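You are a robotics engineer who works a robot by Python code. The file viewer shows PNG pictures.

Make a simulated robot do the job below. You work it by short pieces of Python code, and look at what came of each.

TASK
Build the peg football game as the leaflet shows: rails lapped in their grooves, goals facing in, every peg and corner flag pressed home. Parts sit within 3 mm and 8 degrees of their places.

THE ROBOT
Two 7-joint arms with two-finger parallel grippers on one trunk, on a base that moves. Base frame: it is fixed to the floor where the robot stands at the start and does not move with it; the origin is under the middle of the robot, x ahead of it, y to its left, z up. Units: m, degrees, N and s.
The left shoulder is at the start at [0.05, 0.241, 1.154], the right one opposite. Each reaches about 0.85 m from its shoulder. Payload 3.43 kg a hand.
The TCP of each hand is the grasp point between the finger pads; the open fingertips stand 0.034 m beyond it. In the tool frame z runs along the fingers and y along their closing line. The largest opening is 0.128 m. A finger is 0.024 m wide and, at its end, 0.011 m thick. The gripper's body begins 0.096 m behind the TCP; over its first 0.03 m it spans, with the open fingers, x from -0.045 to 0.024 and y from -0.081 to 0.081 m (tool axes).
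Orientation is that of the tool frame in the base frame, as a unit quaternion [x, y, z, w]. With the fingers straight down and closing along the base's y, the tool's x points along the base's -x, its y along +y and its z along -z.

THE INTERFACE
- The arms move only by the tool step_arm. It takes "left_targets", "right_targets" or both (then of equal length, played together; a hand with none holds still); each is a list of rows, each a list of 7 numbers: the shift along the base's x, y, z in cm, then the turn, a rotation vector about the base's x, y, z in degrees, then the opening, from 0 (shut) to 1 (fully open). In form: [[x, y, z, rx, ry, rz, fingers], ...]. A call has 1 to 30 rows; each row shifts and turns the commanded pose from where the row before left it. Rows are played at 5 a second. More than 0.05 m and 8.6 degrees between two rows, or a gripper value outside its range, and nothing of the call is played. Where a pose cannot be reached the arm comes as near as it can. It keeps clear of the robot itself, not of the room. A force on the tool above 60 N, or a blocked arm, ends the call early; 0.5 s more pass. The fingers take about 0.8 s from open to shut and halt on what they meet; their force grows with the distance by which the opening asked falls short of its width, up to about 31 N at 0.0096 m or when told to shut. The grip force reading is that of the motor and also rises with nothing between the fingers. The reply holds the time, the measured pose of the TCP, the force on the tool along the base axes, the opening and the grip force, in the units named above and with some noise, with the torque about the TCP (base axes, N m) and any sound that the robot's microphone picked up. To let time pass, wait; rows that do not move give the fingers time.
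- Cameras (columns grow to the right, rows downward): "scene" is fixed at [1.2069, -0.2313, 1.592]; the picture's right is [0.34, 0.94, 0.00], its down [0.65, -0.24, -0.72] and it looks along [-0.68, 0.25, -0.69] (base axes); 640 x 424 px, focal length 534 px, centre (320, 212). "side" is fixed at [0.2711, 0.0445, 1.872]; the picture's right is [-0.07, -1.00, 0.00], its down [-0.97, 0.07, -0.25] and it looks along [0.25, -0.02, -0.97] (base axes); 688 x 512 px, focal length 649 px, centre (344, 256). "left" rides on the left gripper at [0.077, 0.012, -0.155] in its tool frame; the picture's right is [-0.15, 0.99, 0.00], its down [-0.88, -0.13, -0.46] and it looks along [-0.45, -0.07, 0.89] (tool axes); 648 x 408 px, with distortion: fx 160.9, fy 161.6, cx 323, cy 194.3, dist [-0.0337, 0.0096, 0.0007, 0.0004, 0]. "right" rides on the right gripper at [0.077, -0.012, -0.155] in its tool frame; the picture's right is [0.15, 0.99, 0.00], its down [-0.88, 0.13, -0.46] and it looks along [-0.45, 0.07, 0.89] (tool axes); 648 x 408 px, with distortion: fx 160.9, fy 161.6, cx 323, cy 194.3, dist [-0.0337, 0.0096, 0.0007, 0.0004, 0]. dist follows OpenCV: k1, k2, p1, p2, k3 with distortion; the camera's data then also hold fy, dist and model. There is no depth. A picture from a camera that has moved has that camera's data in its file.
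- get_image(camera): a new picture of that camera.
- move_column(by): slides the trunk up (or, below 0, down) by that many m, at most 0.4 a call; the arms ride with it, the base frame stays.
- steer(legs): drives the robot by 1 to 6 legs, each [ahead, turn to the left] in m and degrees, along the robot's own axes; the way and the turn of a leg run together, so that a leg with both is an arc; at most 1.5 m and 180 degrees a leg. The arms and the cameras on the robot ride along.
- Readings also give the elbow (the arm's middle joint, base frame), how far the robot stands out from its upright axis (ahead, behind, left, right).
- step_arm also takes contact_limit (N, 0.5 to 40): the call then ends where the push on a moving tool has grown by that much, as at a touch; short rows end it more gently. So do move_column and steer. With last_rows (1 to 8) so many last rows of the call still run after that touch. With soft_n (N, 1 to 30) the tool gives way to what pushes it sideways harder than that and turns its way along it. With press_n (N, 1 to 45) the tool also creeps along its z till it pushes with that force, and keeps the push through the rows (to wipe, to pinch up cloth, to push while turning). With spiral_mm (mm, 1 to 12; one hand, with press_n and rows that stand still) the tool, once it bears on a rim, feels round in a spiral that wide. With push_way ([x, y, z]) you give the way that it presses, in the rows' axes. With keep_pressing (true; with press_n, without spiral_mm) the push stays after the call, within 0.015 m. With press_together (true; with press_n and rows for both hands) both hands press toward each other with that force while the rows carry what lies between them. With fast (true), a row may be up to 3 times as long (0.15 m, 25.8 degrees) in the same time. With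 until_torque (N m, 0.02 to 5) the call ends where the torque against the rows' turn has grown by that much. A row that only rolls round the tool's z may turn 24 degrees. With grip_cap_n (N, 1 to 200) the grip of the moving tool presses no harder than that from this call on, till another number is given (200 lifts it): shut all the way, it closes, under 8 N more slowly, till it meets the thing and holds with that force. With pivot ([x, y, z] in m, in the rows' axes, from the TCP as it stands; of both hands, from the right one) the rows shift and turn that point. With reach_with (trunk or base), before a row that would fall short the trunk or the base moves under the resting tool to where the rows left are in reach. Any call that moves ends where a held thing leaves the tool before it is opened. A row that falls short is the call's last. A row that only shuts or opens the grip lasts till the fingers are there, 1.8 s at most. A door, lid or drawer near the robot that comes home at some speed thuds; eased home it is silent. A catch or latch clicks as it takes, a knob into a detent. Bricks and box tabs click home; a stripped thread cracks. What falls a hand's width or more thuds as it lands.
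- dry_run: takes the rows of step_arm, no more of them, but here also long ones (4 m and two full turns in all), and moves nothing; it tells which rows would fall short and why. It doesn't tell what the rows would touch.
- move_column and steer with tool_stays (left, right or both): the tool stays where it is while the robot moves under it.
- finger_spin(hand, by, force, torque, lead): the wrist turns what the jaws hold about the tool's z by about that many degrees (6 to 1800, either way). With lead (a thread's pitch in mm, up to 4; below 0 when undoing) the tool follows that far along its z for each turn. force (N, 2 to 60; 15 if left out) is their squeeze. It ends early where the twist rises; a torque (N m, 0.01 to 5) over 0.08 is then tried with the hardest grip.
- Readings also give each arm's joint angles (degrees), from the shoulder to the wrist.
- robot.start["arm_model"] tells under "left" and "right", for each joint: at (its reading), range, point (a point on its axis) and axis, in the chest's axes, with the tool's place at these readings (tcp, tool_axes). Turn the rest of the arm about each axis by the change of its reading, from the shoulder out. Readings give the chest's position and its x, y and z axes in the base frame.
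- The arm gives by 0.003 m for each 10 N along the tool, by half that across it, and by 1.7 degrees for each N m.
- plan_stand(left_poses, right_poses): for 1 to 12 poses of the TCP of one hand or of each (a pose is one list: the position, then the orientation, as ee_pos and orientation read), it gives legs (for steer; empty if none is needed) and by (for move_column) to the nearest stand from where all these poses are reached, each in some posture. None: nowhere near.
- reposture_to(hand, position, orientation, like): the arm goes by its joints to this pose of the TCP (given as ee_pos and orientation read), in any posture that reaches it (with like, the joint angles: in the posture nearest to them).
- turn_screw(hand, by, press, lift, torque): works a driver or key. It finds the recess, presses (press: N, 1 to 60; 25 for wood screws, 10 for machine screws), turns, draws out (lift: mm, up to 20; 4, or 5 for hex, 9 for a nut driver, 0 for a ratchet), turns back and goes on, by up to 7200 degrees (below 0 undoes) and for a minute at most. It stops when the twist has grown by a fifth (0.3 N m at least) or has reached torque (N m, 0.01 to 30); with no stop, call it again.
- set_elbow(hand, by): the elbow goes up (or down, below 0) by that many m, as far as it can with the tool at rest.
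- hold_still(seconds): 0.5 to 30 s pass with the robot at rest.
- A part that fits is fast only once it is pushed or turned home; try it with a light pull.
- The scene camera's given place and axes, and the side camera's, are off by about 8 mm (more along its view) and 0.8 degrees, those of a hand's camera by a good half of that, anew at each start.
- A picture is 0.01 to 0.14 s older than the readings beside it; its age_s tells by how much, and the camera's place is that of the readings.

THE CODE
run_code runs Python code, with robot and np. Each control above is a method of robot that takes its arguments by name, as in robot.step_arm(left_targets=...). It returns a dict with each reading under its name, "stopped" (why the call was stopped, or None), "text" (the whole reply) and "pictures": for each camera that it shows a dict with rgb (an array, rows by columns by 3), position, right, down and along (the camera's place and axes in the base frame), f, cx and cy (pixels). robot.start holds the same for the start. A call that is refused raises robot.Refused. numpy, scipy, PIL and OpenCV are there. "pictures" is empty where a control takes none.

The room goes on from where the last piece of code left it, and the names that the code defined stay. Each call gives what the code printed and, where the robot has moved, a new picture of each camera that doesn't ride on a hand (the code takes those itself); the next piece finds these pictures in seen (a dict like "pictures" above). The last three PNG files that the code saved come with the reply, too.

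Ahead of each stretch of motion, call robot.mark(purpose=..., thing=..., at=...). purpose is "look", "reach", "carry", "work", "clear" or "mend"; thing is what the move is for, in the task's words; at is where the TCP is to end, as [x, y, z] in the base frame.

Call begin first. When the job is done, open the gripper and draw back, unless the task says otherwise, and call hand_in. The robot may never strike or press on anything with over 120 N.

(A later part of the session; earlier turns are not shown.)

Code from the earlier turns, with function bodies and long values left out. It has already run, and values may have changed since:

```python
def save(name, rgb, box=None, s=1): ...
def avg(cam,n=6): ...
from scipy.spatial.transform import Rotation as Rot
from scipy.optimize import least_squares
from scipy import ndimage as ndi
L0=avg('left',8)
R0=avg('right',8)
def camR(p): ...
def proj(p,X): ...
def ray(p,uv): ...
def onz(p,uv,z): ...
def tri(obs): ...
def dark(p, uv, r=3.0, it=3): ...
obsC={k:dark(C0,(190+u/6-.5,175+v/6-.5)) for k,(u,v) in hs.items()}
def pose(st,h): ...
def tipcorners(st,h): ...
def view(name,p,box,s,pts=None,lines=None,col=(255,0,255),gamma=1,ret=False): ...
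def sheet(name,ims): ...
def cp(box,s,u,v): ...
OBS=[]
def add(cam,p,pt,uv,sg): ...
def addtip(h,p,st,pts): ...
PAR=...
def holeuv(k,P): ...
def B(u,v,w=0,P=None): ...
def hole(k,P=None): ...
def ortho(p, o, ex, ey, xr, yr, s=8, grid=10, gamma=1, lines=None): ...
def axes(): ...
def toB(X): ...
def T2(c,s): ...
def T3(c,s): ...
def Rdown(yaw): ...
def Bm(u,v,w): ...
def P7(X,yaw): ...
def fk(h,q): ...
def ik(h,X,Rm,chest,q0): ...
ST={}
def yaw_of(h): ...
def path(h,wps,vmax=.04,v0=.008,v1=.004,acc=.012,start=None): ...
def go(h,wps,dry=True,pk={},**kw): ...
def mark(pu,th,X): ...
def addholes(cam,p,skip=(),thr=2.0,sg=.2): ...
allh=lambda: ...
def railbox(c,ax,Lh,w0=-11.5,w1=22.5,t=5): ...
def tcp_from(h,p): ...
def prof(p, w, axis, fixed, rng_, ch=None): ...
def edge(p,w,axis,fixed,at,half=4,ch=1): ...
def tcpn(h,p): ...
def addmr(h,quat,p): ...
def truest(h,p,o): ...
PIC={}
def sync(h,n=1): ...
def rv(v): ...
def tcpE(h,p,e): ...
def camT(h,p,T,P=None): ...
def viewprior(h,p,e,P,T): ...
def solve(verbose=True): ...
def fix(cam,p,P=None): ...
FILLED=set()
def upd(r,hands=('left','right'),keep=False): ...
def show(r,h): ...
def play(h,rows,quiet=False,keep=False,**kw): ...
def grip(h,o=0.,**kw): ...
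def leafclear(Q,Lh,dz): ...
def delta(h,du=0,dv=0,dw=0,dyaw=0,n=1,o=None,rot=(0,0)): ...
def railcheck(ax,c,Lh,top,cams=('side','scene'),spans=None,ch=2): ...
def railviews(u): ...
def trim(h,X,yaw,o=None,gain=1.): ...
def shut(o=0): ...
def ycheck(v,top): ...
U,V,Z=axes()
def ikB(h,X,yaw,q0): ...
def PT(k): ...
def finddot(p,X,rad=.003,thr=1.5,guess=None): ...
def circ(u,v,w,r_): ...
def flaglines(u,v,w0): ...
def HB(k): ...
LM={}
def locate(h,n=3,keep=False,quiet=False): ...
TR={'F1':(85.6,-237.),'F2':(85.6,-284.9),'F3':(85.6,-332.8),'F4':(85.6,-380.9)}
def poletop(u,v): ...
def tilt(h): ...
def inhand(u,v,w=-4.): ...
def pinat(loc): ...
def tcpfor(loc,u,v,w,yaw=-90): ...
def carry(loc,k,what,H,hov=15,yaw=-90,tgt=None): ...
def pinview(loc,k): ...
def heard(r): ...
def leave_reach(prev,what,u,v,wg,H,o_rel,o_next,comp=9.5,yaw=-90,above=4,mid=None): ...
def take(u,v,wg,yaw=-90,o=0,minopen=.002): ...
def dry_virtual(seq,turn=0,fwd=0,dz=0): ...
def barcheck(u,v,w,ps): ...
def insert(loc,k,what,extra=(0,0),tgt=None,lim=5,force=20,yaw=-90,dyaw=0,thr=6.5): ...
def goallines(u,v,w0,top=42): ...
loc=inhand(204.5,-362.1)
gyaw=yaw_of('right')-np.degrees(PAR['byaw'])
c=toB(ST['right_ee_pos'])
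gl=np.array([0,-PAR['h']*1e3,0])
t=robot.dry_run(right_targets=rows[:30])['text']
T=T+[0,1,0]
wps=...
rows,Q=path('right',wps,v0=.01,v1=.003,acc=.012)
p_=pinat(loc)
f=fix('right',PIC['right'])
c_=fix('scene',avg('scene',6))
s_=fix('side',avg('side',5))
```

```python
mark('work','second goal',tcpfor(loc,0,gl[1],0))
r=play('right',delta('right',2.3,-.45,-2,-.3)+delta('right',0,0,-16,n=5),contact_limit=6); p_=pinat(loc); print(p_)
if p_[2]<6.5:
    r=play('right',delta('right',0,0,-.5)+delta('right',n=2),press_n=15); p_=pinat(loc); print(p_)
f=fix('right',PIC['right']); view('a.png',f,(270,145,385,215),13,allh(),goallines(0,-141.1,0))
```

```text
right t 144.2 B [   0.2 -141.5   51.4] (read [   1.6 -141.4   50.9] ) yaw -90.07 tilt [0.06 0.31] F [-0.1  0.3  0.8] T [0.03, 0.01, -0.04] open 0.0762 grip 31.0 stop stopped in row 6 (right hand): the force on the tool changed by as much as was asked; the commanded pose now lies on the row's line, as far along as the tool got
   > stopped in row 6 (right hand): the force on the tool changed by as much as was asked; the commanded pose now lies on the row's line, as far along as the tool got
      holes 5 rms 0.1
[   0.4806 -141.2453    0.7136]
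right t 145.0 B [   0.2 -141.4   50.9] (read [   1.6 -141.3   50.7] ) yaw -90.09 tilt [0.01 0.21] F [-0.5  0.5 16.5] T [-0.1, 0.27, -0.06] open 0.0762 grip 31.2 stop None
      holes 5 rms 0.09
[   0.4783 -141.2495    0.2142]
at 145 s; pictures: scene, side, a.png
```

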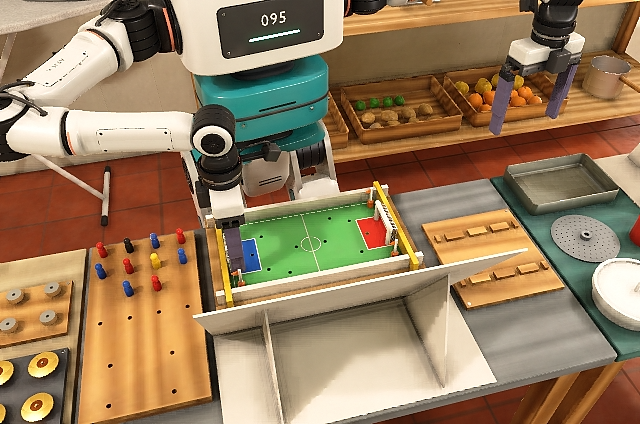

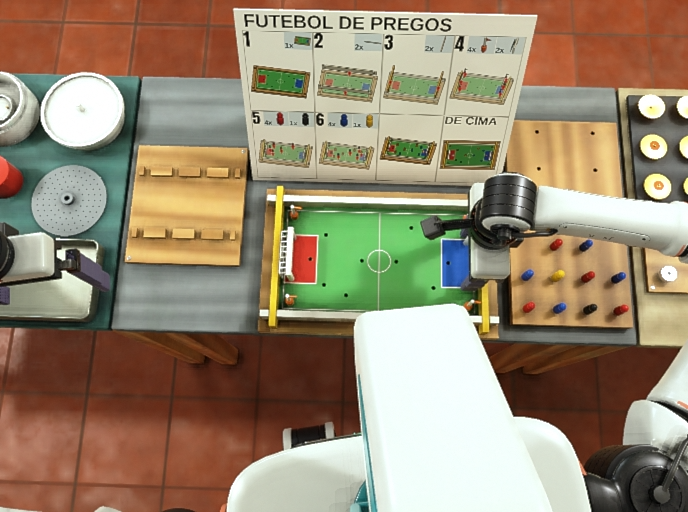

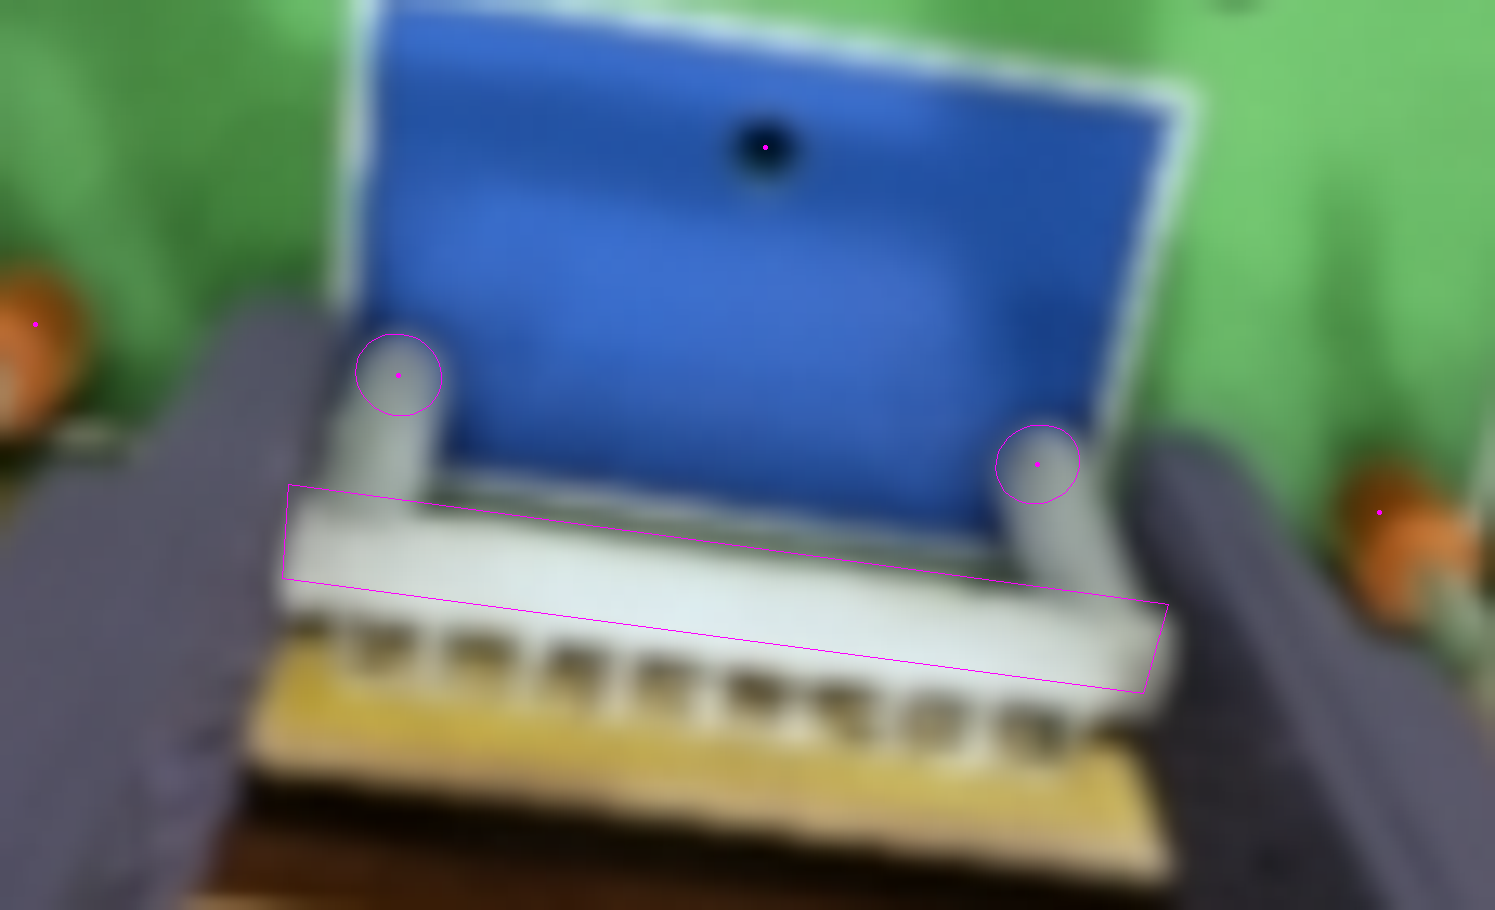

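```python
FILLED.update(['gRN','gRF']); LM['tG2a']=(170.5,-362.3,-4.); LM['tG2b']=(238.6,-362.3,-4.)
LP=dict(touch=82.3,goal=152.5,boxu=40.5,boxv=101.5,circ=18.3)
def linepts():
    o=[]
    for s in(-1,1):
        o+=[('touch',(s*LP['touch'],v),(s,0)) for v in np.arange(-120,121,20) if abs(v)>5]
        o+=[('boxv',(u,s*LP['boxv']),(0,s)) for u in(-32,-22,-13,13,22,32)]
        for s2 in(-1,1): o+=[('boxu',(s*LP['boxu'],s2*v),(s,0)) for v in(109,118,127)]
        o+=[('mid',(s*u,0),(0,1)) for u in(6,11,27,38,49,60,71)]
    o+=[('circ',(LP['circ']*np.cos(a),LP['circ']*np.sin(a)),(np.cos(a),np.sin(a))) for a in np.radians([30,55,125,150,210,235,305,330,78,102,258,282])]
    return o
def ridges(q):
    g=q.get('_m')
    if g is None: g=q['_m']=np.asarray(q['rgb'],float).min(2)
    H,W=g.shape; out=[]; t=np.arange(-5,5.01,.25); U,V,Z=axes()
    for nm,(u,v),(nu,nv) in linepts():
        X=Bm(u,v,0); n=nu*U+nv*V; d=np.cross(Z,n)
        if (X-q['position'])@q['R'][:,2]<.05: continue
        uv=proj(q,[X,X+1e-3*n]); 
        if not(8<uv[0,0]<W-8 and 8<uv[0,1]<H-8): continue
        tg=proj(q,X+1e-3*d)[0]-uv[0]; tg/=np.linalg.norm(tg); nn=np.array([-tg[1],tg[0]]); sc=nn@(uv[1]-uv[0])
        if abs(sc)<.45: continue
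        a=np.mean([ndi.map_coordinates(g,[uv[0,1]+t*nn[1]+k*tg[1],uv[0,0]+t*nn[0]+k*tg[0]],order=3,prefilter=False) for k in(-1.5,0,1.5)],0)
        l,r_=a[:5].mean(),a[-5:].mean(); i=np.argmax(a)
        if abs(t[i])>1.8 or a[i]<1.3*max(l,r_) or a[i]-max(l,r_)<18 or max(l,r_)>2.6*min(l,r_): continue
        bg=l+(r_-l)/(1+np.exp(-(t-t[i])/.7)); w=np.clip(a-bg-.35*(a-bg).max(),0,None); c=(w*t).sum()/w.sum()
        out.append((nm,X,nn,nn@uv[0]+c,c/sc))
    return out
from collections import defaultdict
res_=defaultdict(list); seen_=set()
for o in OBS:
    if o[0] in('left','right') and id(o[1]) not in seen_:
        seen_.add(id(o[1]))
        if sum(1 for x in OBS if x[1] is o[1])>=8 and o[1] not in() and o[1] is not R0 and o[1] is not L0:
            for nm,X,nn,m,d in ridges(fix(o[0],o[1])): res_[nm].append(d)
print({k:(len(v),round(np.median(v),2),round(1.48*np.median(np.abs(v-np.median(v))),2)) for k,v in res_.items()})
for k in LP: LP[k]+=float(np.median(res_[k]))
print(LP)
def locate(h,n=3,keep=False,quiet=False,p=None,holes=True):
    if p is None: p=avg(h,n); p['read']=np.array(ST['read_'+h]); PIC[h]=p
    e=np.r_[[PAR['o'+h+str(i)] for i in range(3)],0,0,0]; ob={}; rd=[]
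    PTS={k:hole(k) for k in obsC if k not in FILLED and holes}; PTS.update({k:Bm(*v) for k,v in LM.items()})
    for it in range(3):
        ks=list(ob); X=np.array([PTS[k] for k in ks]); uv=np.array([ob[k] for k in ks]); sg=np.array([.2 if k in obsC and k[0]!='g' else .3 for k in ks])[:,None]
        RX=np.array([x[1] for x in rd]); RN=np.array([x[2] for x in rd]); RM=np.array([x[3] for x in rd])
        def f(e):
            T=tcpE(h,p,e); r=[viewprior(h,p,e,PAR,T)]; q=camT(h,p,T)
            if ks: r.append(((proj(q,X)-uv)/sg).ravel())
            if rd: r.append(((proj(q,RX)*RN).sum(1)-RM)/.4)
            return np.concatenate(r)
        s=least_squares(f,e,x_scale=1e-3,loss='soft_l1',f_scale=1.5); e=s.x
        if it<2:
            q=camT(h,p,tcpE(h,p,e)); ob={k:finddot(q,X_,thr=2.5 if it==0 else 1.) for k,X_ in PTS.items()}; ob={k:v for k,v in ob.items() if v is not None}; rd=ridges(q)
    p['E']=e; T=tcpE(h,p,e); p['ob']=ob; p['nh']=(len(ob),len(rd)); p['rms']=float(np.sqrt(np.mean((s.fun[9:]*.25)**2))) if len(s.fun)>9 else 0
    if p is PIC[h]: ST[h+'_ee_pos']=T[0]; ST[h+'_orientation']=Rot.from_matrix(T[1]).as_quat()
    return p
for hs in(True,False):
    p=locate('right',p=PIC['right'],holes=hs); print(hs,p['nh'],p['rms'],toB(ST['right_ee_pos']))
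locate('right',p=PIC['right']);
```

```text
{'touch': (145, 0.35, 0.28), 'boxu': (130, -0.03, 0.22), 'boxv': (99, -0.38, 0.14), 'mid': (107, 0.16, 0.11), 'circ': (108, 0.06, 0.27)}
numpy/_core/fromnumeric.py:3860: RuntimeWarning: Mean of empty slice.
  return _methods._mean(a, axis=axis, dtype=dtype,
numpy/_core/_methods.py:144: RuntimeWarning: invalid value encountered in scalar divide
  ret = ret.dtype.type(ret / rcount)
{'touch': 82.65306440603887, 'goal': nan, 'boxu': 40.46943105405297, 'boxv': 101.12299792859922, 'circ': 18.356304519004148}
True (5, 48) 0.09600845917959314 [   0.2343 -141.4152   50.6509]
False (0, 48) 0.07280878849452607 [   0.1435 -141.349    50.4513]
at 145 s; pictures: none, as the robot has not moved
```

```python
TR.update({'r1':(-70.5,-237.0),'b1':(-70.3,-285.0),'k':(-70.6,-332.8),'r2':(-70.7,-381.0),'b2':(-18.3,-237.2),'y':(-18.3,-285.1),'r3':(-18.3,-332.9),'b3':(-18.4,-380.9),'r4':(33.6,-284.9),'b4':(33.6,-332.8)})
def peglines(u,v,w0):
    f=fix('right',PIC['right']); c=Bm(u,v,w0+28.4); d=c-f['position']; d/=np.linalg.norm(d); a=np.cross(d,[0,0,1.]); a/=np.linalg.norm(a); b=np.cross(d,a)
    return [circ(u,v,w0,7),np.array([c+.006*(a*np.cos(t)+b*np.sin(t)) for t in np.linspace(0,6.283,40)])]
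def pegview(k,name='a.png'):
    u,v=TR[k]; view(name,fix('right',PIC['right']),(285,150,365,225),14,np.array(list(tipcorners(ST,'right').values())),peglines(u,v,-4))
u,v=TR['r4']
r=leave_reach('second goal','first red player',u,v,36,106,.087,.028,comp=7,above=5); pegview('r4')
```

```text
right t 146.3 B [   0.6 -141.6   49.9] (read [   1.1 -142.    48.6] ) yaw -90.08 tilt [-0.09  0.29] F [-0.3 -0.2  0.5] T [0.03, 0.03, 0.01] open 0.0869 grip 0.0 stop None
      holes (6, 49) rms 0.1
right t 148.7 B [  32.  -285.    40.8] (read [  31.8 -285.4   40.3] ) yaw -90.11 tilt [ 0.3  -0.38] F [-0.1  0.7 -0.2] T [-0.03, 0.01, 0.02] open 0.0282 grip 0.1 stop None
      holes (6, 0) rms 0.06
at 149 s; pictures: scene, side, a.png
```

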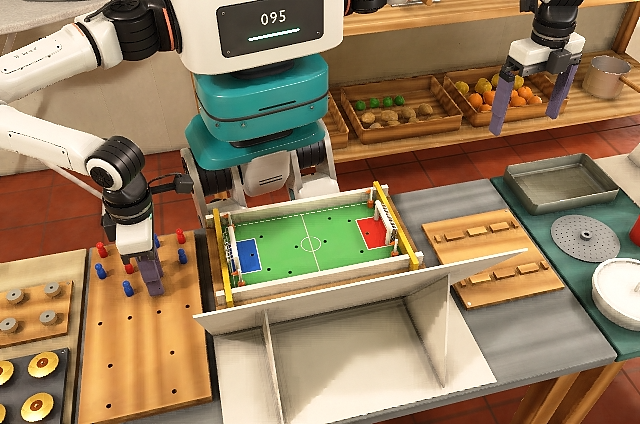

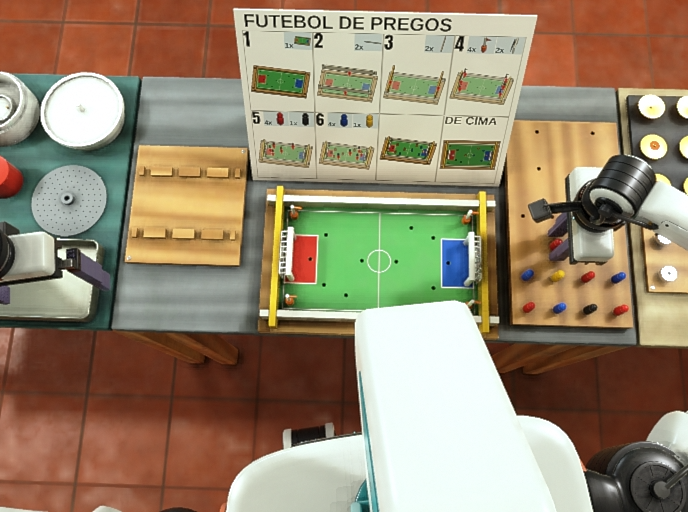

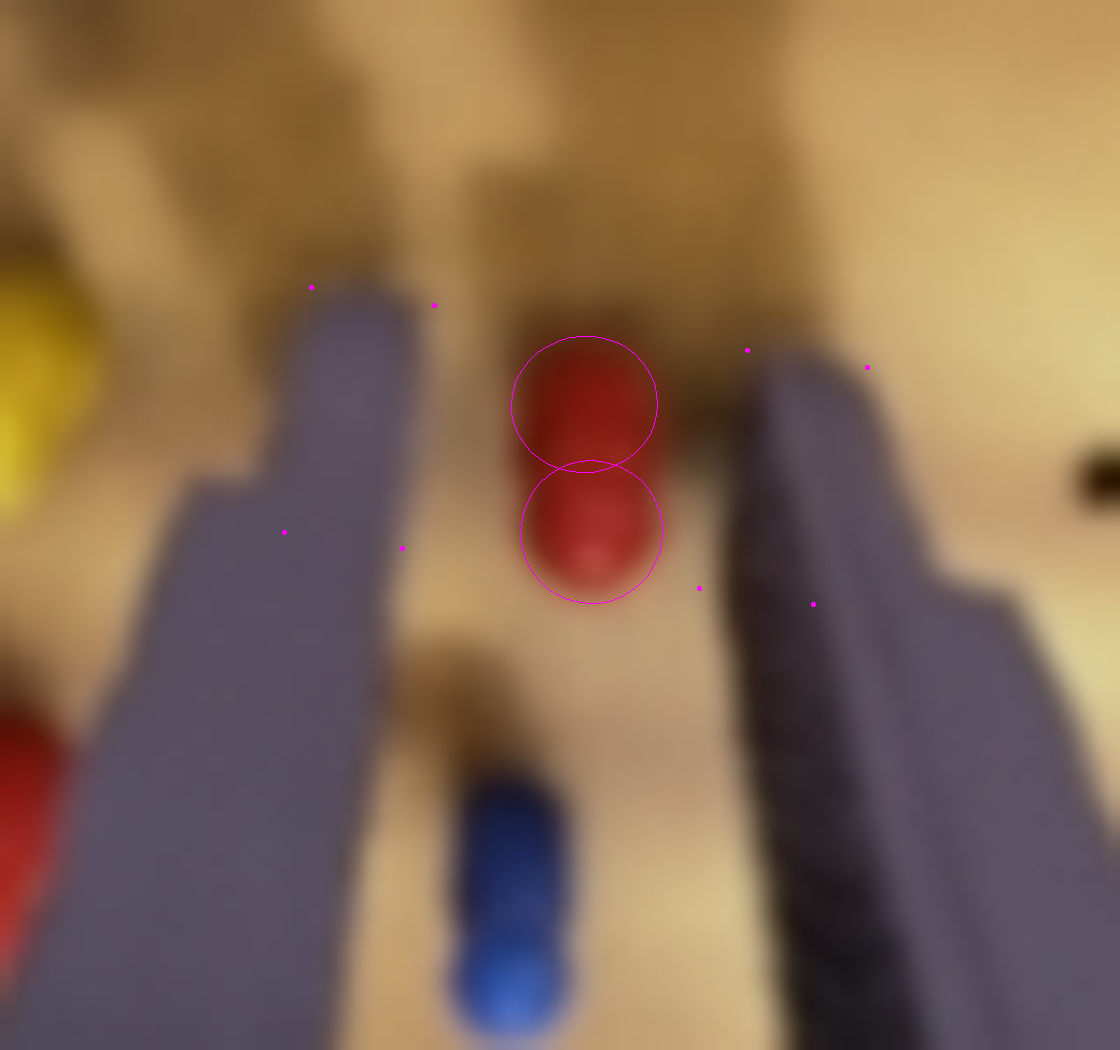

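```python
r=take(u,v,36.5,minopen=.008); loc=inhand(u,v); print(loc)
r=carry(loc,'dLF','first red player',110); pinview(loc,'dLF')
```

```text
right t 150.0 B [  33.8 -284.7   37.3] (read [  35.1 -285.6   37. ] ) yaw -90.04 tilt [-0.1   0.19] F [-0.1  0.8 -0.3] T [0.01, 0.0, -0.04] open 0.0124 grip 30.7 stop None
      holes (6, 0) rms 0.06
[-0.0003  0.0003  0.0413]
right t 153.7 B [43.3 88.3 55.9] (read [43.7 87.9 55.4] ) yaw -90.12 tilt [ 0.05 -0.15] F [ 1.3  0.2 -0.2] T [-0.02, 0.01, -0.02] open 0.0124 grip 31.3 stop None
      holes (4, 20) rms 0.09
pin [43.56 87.93 14.61] hole [42.02 88.02  0.  ]
at 154 s; pictures: scene, side, a.png
```

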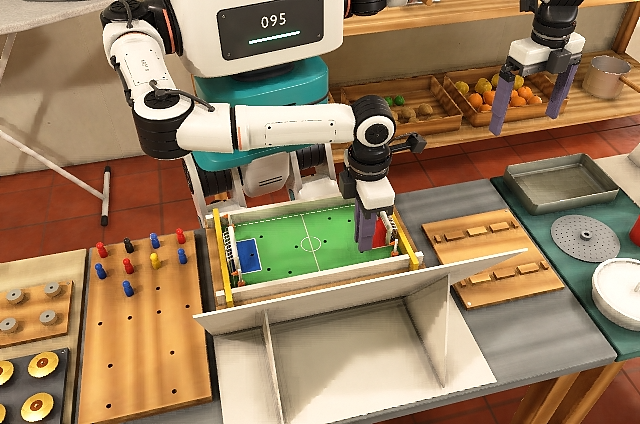

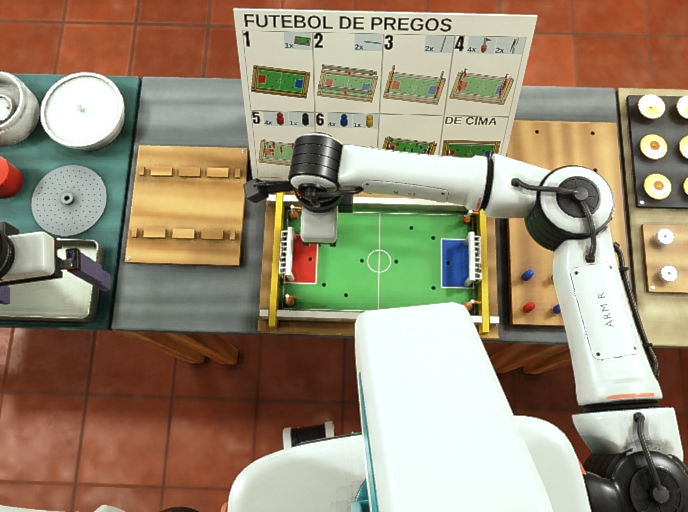

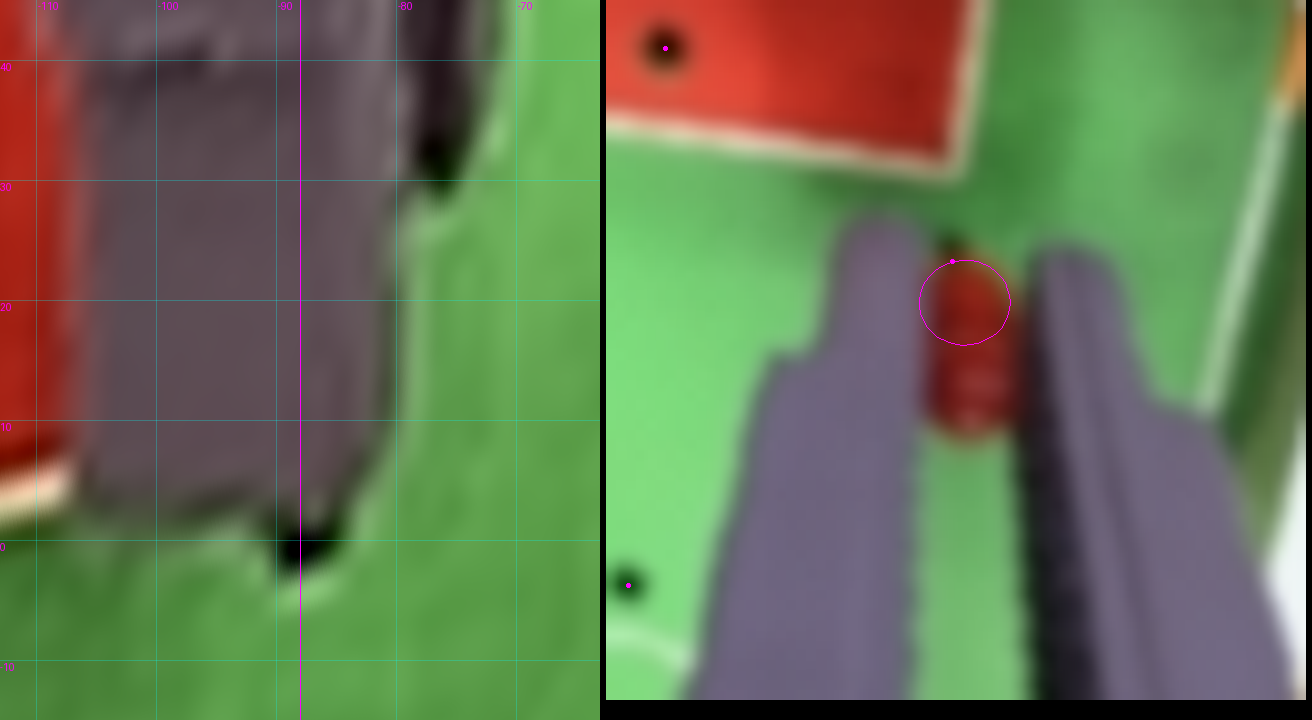

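```python
ok=insert(loc,'dLF','first red player'); print(ok)
def done(tk,hk): FILLED.add(hk); LM['t'+tk]=(*TR[tk],-4.)
if ok:
    done('r4','dLF'); u,v=TR['r3']
    r=leave_reach('first red player','second red player',u,v,36.5,104,.024,.028,comp=8.5,above=4); pegview('r3')
```

```text
right t 155.3 B [41.8 88.5 45.4] (read [42.3 87.9 45.5] ) yaw -90.06 tilt [ 0.01 -0.15] F [ 0.1  0.8 -2. ] T [0.04, -0.01, -0.01] open 0.0124 grip 30.8 stop stopped in row 6 (right hand): the force on the tool changed by as much as was asked; the commanded pose now lies on the row's line, as far along as the tool got
   > stopped in row 6 (right hand): the force on the tool changed by as much as was asked; the commanded pose now lies on the row's line, as far along as the tool got
      holes (4, 19) rms 0.08
pin [42.08 88.13  4.11] []
right t 156.4 B [41.7 88.5 40.3] (read [41.6 88.9 40. ] ) yaw -90.11 tilt [ 0.14 -0.15] F [-1.3 -2.3 17.8] T [-0.11, 0.14, 0.0] open 0.0123 grip 30.9 stop None
   > heard: snap
      holes (4, 22) rms 0.08
pin [42.01 88.13 -1.07] hole [42.02 88.02  0.  ]
True
right t 158.1 B [41.9 88.5 40.5] (read [41.8 89.  40.2] ) yaw -90.15 tilt [-0.19 -0.23] F [-0.2  0.1 -0.7] T [-0.01, 0.01, 0.01] open 0.0243 grip 0.0 stop None
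      holes (3, 19) rms 0.09
right t 161.7 B [ -17.6 -332.    40.5] (read [ -15.4 -332.4   40.9] ) yaw -89.71 tilt [ 0.24 -0.02] F [-0.3  0.3 -0.1] T [-0.03, 0.0, 0.0] open 0.0286 grip 0.0 stop None
      holes (9, 0) rms 0.07
at 162 s; pictures: scene, side, a.png
```

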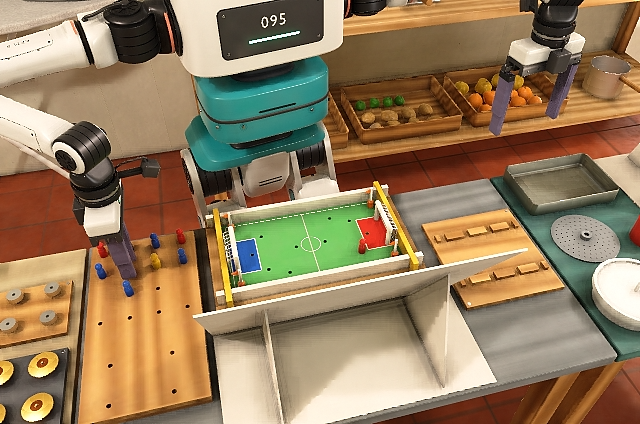

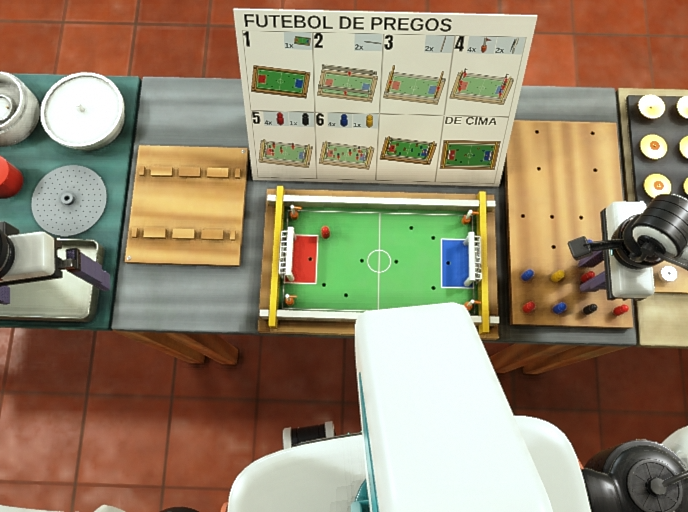

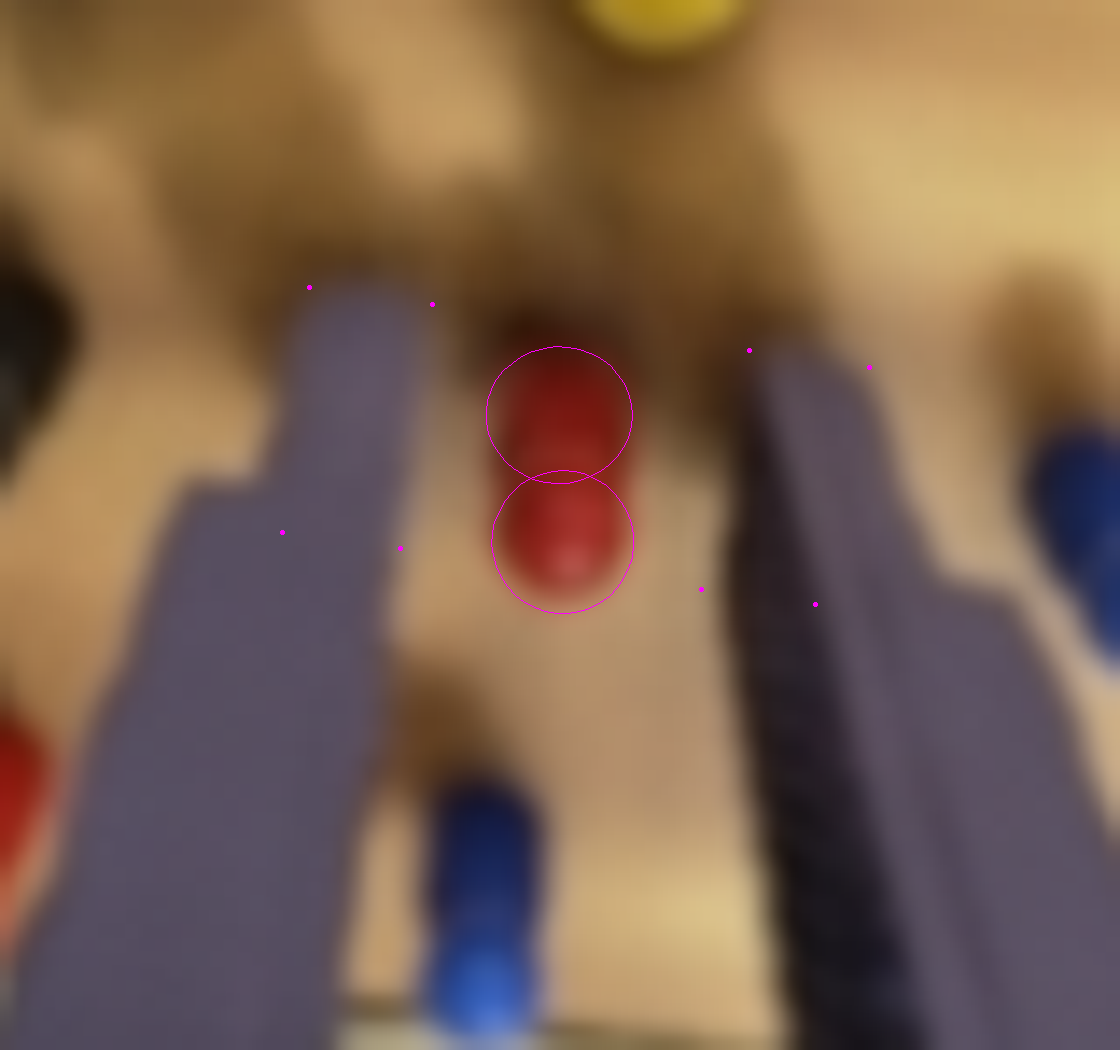

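```python
def insert(loc,k,what,extra=(0,0),lim=5,force=20,yaw=-90,thr=6.5):
    h_=HB(k); c=pinat(loc); mark('work',what,tcpfor(loc,h_[0],h_[1],0,yaw))
    r=play('right',delta('right',h_[0]-c[0]+extra[0],h_[1]-c[1]+extra[1],-2)+delta('right',0,0,-(c[2]-2+2.5),n=5),contact_limit=lim,quiet=True)
    c=pinat(loc); s1=heard(r); print('pin',c.round(2),s1)
    if c[2]>thr: print('NOT IN'); return False
    r=play('right',delta('right',0,0,-1)+delta('right',n=3),press_n=force); c=pinat(loc); print('pin',c.round(2),'hole',h_.round(2))
    return c[2]<1.2 and 'snap' in str(s1+heard(r))
def cycle(tk,hk,what,nxt=None,nwhat=None,H=110,H2=104,orel=.024):
    global loc
    u,v=TR[tk]; take(u,v,36.5,minopen=.008); loc=inhand(u,v); print('loc',loc)
    carry(loc,hk,what,H); e=pinat(loc)-HB(hk)
    if np.abs(e[:2]).max()>4: print('far off'); pinview(loc,hk); return False
    if not insert(loc,hk,what): pinview(loc,hk); return False
    done(tk,hk)
    if nxt: leave_reach(what,nwhat,*TR[nxt],36.5,H2,orel,.028,comp=8.5,above=4); pegview(nxt)
    return True
print(cycle('r3','fR','second red player','r2','third red player'))
```

```text
right t 163.0 B [ -18.2 -332.7   36.8] (read [ -17.7 -332.4   36.4] ) yaw -90.13 tilt [-0.18  0.24] F [-1.2 -0.1  0.3] T [0.01, 0.0, -0.02] open 0.0125 grip 31.0 stop None
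      holes (9, 0) rms 0.1
loc [-0.0003  0.0003  0.0408]
right t 166.3 B [ 57.1 -50.9  56. ] (read [ 57.4 -51.4  55.6] ) yaw -90.01 tilt [ 0.15 -0.03] F [0.3 0.1 0.3] T [-0.02, -0.01, 0.02] open 0.0125 grip 30.8 stop None
      holes (6, 55) rms 0.08
pin [ 57.43 -51.29  15.17] hole [ 58.03 -52.     0.  ]
right t 167.9 B [ 57.5 -52.1  46. ] (read [ 58.6 -51.4  45.5] ) yaw -90.03 tilt [0.19 0.05] F [ 0.8  0.9 -2.3] T [0.02, -0.02, -0.01] open 0.0125 grip 31.3 stop stopped in row 5 (right hand): the force on the tool changed by as much as was asked; the commanded pose now lies on the row's line, as far along as the tool got
   > stopped in row 5 (right hand): the force on the tool changed by as much as was asked; the commanded pose now lies on the row's line, as far along as the tool got
      holes (6, 57) rms 0.08
pin [ 57.86 -52.36   5.14] []
right t 168.9 B [ 57.4 -52.   40.8] (read [ 57.6 -53.4  39.8] ) yaw -90.04 tilt [0.41 0.09] F [-2.2 -2.2 18.2] T [-0.16, 0.12, 0.02] open 0.0125 grip 31.1 stop None
   > heard: snap
      holes (6, 54) rms 0.08
pin [ 57.96 -52.29  -0.06] hole [ 58.03 -52.     0.  ]
right t 170.6 B [ 57.7 -52.   40.8] (read [ 57.8 -53.4  40. ] ) yaw -89.98 tilt [-0.06 -0.05] F [ 1.2 -0.4  0.2] T [0.03, -0.01, 0.0] open 0.0246 grip 0.0 stop None
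      holes (6, 53) rms 0.09
right t 173.9 B [ -69.7 -381.4   39.8] (read [ -69.  -382.8   39.4] ) yaw -90.05 tilt [0.21 0.04] F [-1.2 -0.3  0.1] T [0.01, -0.03, -0.01] open 0.0284 grip 0.0 stop None
      holes (10, 0) rms 0.14
True
at 174 s; pictures: scene, side, a.png
```

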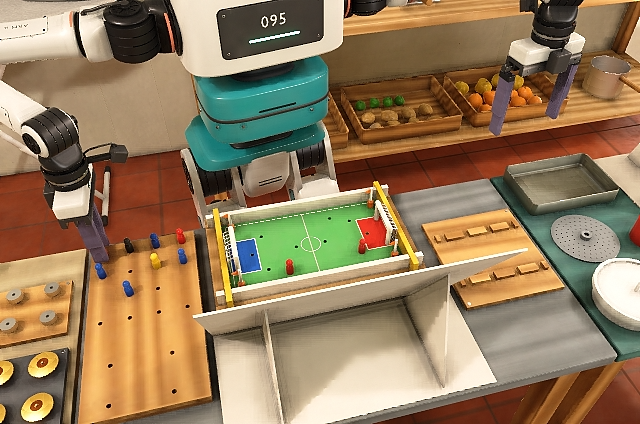

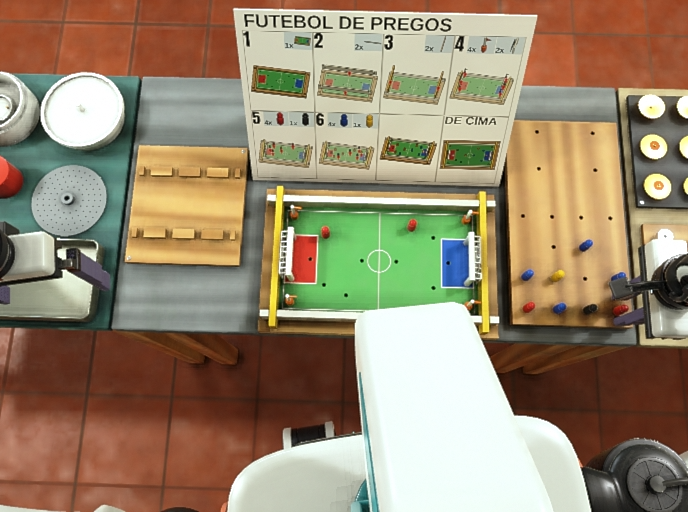

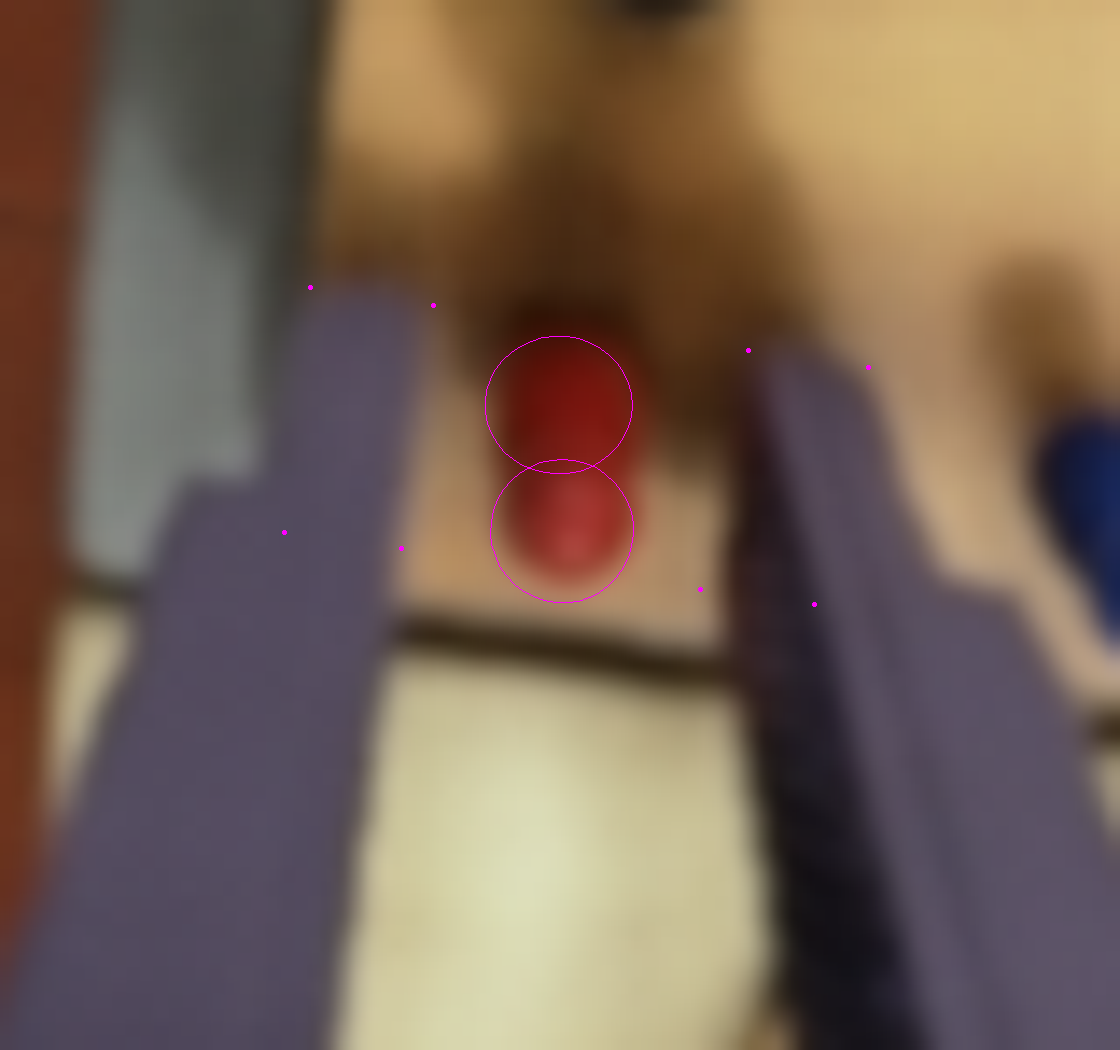

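```python
TR['r2']=(-70.1,-380.3); TR['r1']=(-70.2,-236.8); TR['k']=(-70.2,-332.4); TR['b1']=(-70.,-284.7)
def done(tk,hk):
    FILLED.add(hk); f=fix('scene',avg('scene',3)); q=finddot(f,Bm(*TR[tk],-4),thr=2)
    if q is not None: X=toB(onz(f,q,Bm(0,0,-4)[2])[0]); print('tray hole',X.round(2)); LM['t'+tk]=tuple((X+np.array([*TR[tk],-4]))/2)
    else: LM['t'+tk]=(*TR[tk],-4.)
print(cycle('r2','mL','third red player','r1','fourth red player'))
```

```text
right t 175.2 B [ -71.4 -379.8   37.2] (read [ -71.4 -380.8   37.5] ) yaw -90.06 tilt [ 0.17 -0.04] F [-0.5 -0.1  0.1] T [0.0, -0.01, 0.01] open 0.0123 grip 31.2 stop None
      holes (10, 0) rms 0.11
loc [-0.0004  0.0003  0.0412]
right t 179.1 B [-0.6 27.9 55.2] (read [ 0.6 28.5 54.4] ) yaw -90.02 tilt [-0.13  0.14] F [ 0.7  0.4 -0.3] T [0.01, 0.0, 0.01] open 0.0123 grip 30.5 stop None
      holes (3, 28) rms 0.11
pin [-0.47 27.59 13.96] hole [-0.   27.97  0.  ]
right t 180.7 B [-0.3 28.5 46.5] (read [ 0.  29.4 47. ] ) yaw -90.0 tilt [-0.09  0.21] F [ 0.5  0.5 -2.3] T [0.0, 0.01, 0.01] open 0.0123 grip 31.1 stop stopped in row 6 (right hand): the force on the tool changed by as much as was asked; the commanded pose now lies on the row's line, as far along as the tool got
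   > stopped in row 6 (right hand): the force on the tool changed by as much as was asked; the commanded pose now lies on the row's line, as far along as the tool got
      holes (3, 30) rms 0.12
pin [-0.08 28.19  5.28] []
right t 181.8 B [-0.3 28.6 40.5] (read [ 0.6 29.2 40.8] ) yaw -90.01 tilt [0.02 0.1 ] F [-1.7 -3.1 18. ] T [-0.13, 0.11, 0.04] open 0.0123 grip 31.1 stop None
   > heard: snap
      holes (3, 31) rms 0.11
pin [-0.08 28.27 -0.7 ] hole [-0.   27.97  0.  ]
tray hole [ -70.23 -381.18   -4.  ]
right t 183.4 B [-0.1 28.5 40.7] (read [ 0.9 29.1 41. ] ) yaw -89.94 tilt [-0.21  0.11] F [-0.9 -0.3 -0.3] T [-0.01, 0.0, 0.01] open 0.0245 grip 0.0 stop None
      holes (4, 31) rms 0.11
right t 186.3 B [ -69.9 -236.9   39.8] (read [ -69.5 -237.5   40. ] ) yaw -89.91 tilt [-0.16 -0.3 ] F [-0.2  0.1 -0.5] T [0.03, -0.06, -0.02] open 0.0283 grip 0.0 stop None
      holes (9, 19) rms 0.1
True
at 186 s; pictures: scene, side, a.png
```

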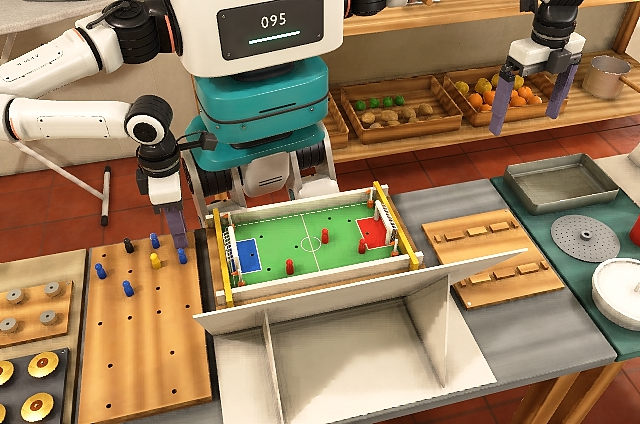

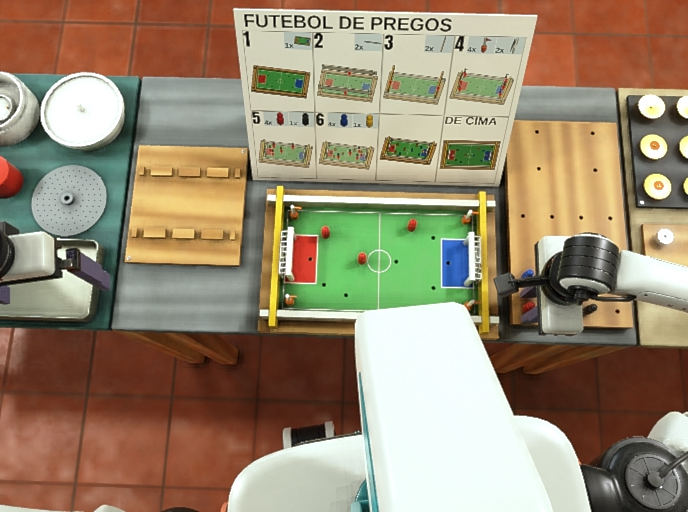

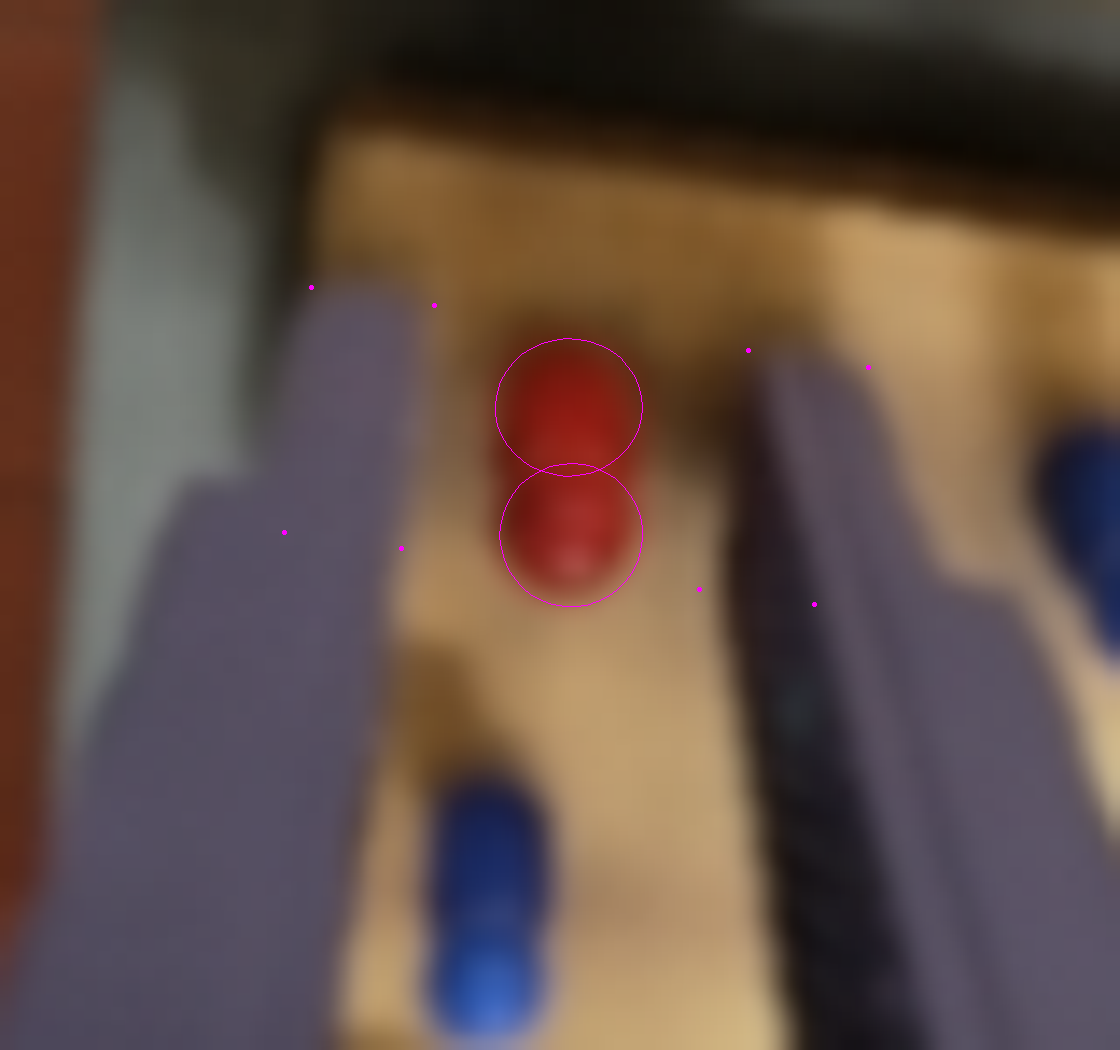

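```python
print(cycle('r1','dLN','fourth red player','k','black keeper',H=115,H2=106))
```

```text
right t 187.6 B [ -70.6 -236.    36.6] (read [ -69.2 -235.8   36.1] ) yaw -89.9 tilt [0.4 0.1] F [-0.6  0.   0. ] T [-0.01, 0.04, 0.0] open 0.0125 grip 31.6 stop None
      holes (9, 19) rms 0.09
loc [-0.0009  0.0003  0.0406]
right t 191.0 B [-43.   90.2  55.8] (read [-42.   90.   56.8] ) yaw -89.93 tilt [-0.17  0.07] F [-0.1  0.2 -0.3] T [0.0, 0.0, -0.03] open 0.0124 grip 31.2 stop None
      holes (1, 19) rms 0.12
pin [-42.83  89.37  15.18] hole [-42.02  88.02   0.  ]
right t 192.7 B [-42.   87.8  45. ] (read [-41.2  87.4  44.5] ) yaw -90.0 tilt [-0.21  0.15] F [-0.3  0.9 -2.4] T [0.02, 0.01, 0.03] open 0.0124 grip 31.3 stop stopped in row 6 (right hand): the force on the tool changed by as much as was asked; the commanded pose now lies on the row's line, as far along as the tool got
   > stopped in row 6 (right hand): the force on the tool changed by as much as was asked; the commanded pose now lies on the row's line, as far along as the tool got
      holes (1, 16) rms 0.07
pin [-41.87  86.97   4.42] []
right t 193.7 B [-42.2  87.9  40.2] (read [-41.7  87.5  40.6] ) yaw -89.94 tilt [-0.03  0.32] F [-1.4 -0.  17.3] T [-0.07, 0.04, -0.03] open 0.0124 grip 30.8 stop None
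   > heard: snap
      holes (1, 17) rms 0.1
pin [-42.    87.25  -0.46] hole [-42.02  88.02   0.  ]
tray hole [ -70.39 -237.71   -4.  ]
right t 195.0 B [-41.8  87.8  39.8] (read [-41.6  87.9  40.2] ) yaw -90.05 tilt [-0.2   0.26] F [ 0.9 -0.2 -0.4] T [-0.03, 0.03, 0.01] open 0.0243 grip 0.0 stop None
      holes (1, 14) rms 0.11
right t 198.7 B [ -70.7 -332.4   41. ] (read [ -70.8 -332.7   40.4] ) yaw -89.94 tilt [-0.26 -0.08] F [ 0.2 -0.5  0.5] T [0.0, -0.01, -0.01] open 0.0283 grip 0.1 stop None
      holes (12, 0) rms 0.11
True
at 199 s; pictures: scene, side, a.png
```

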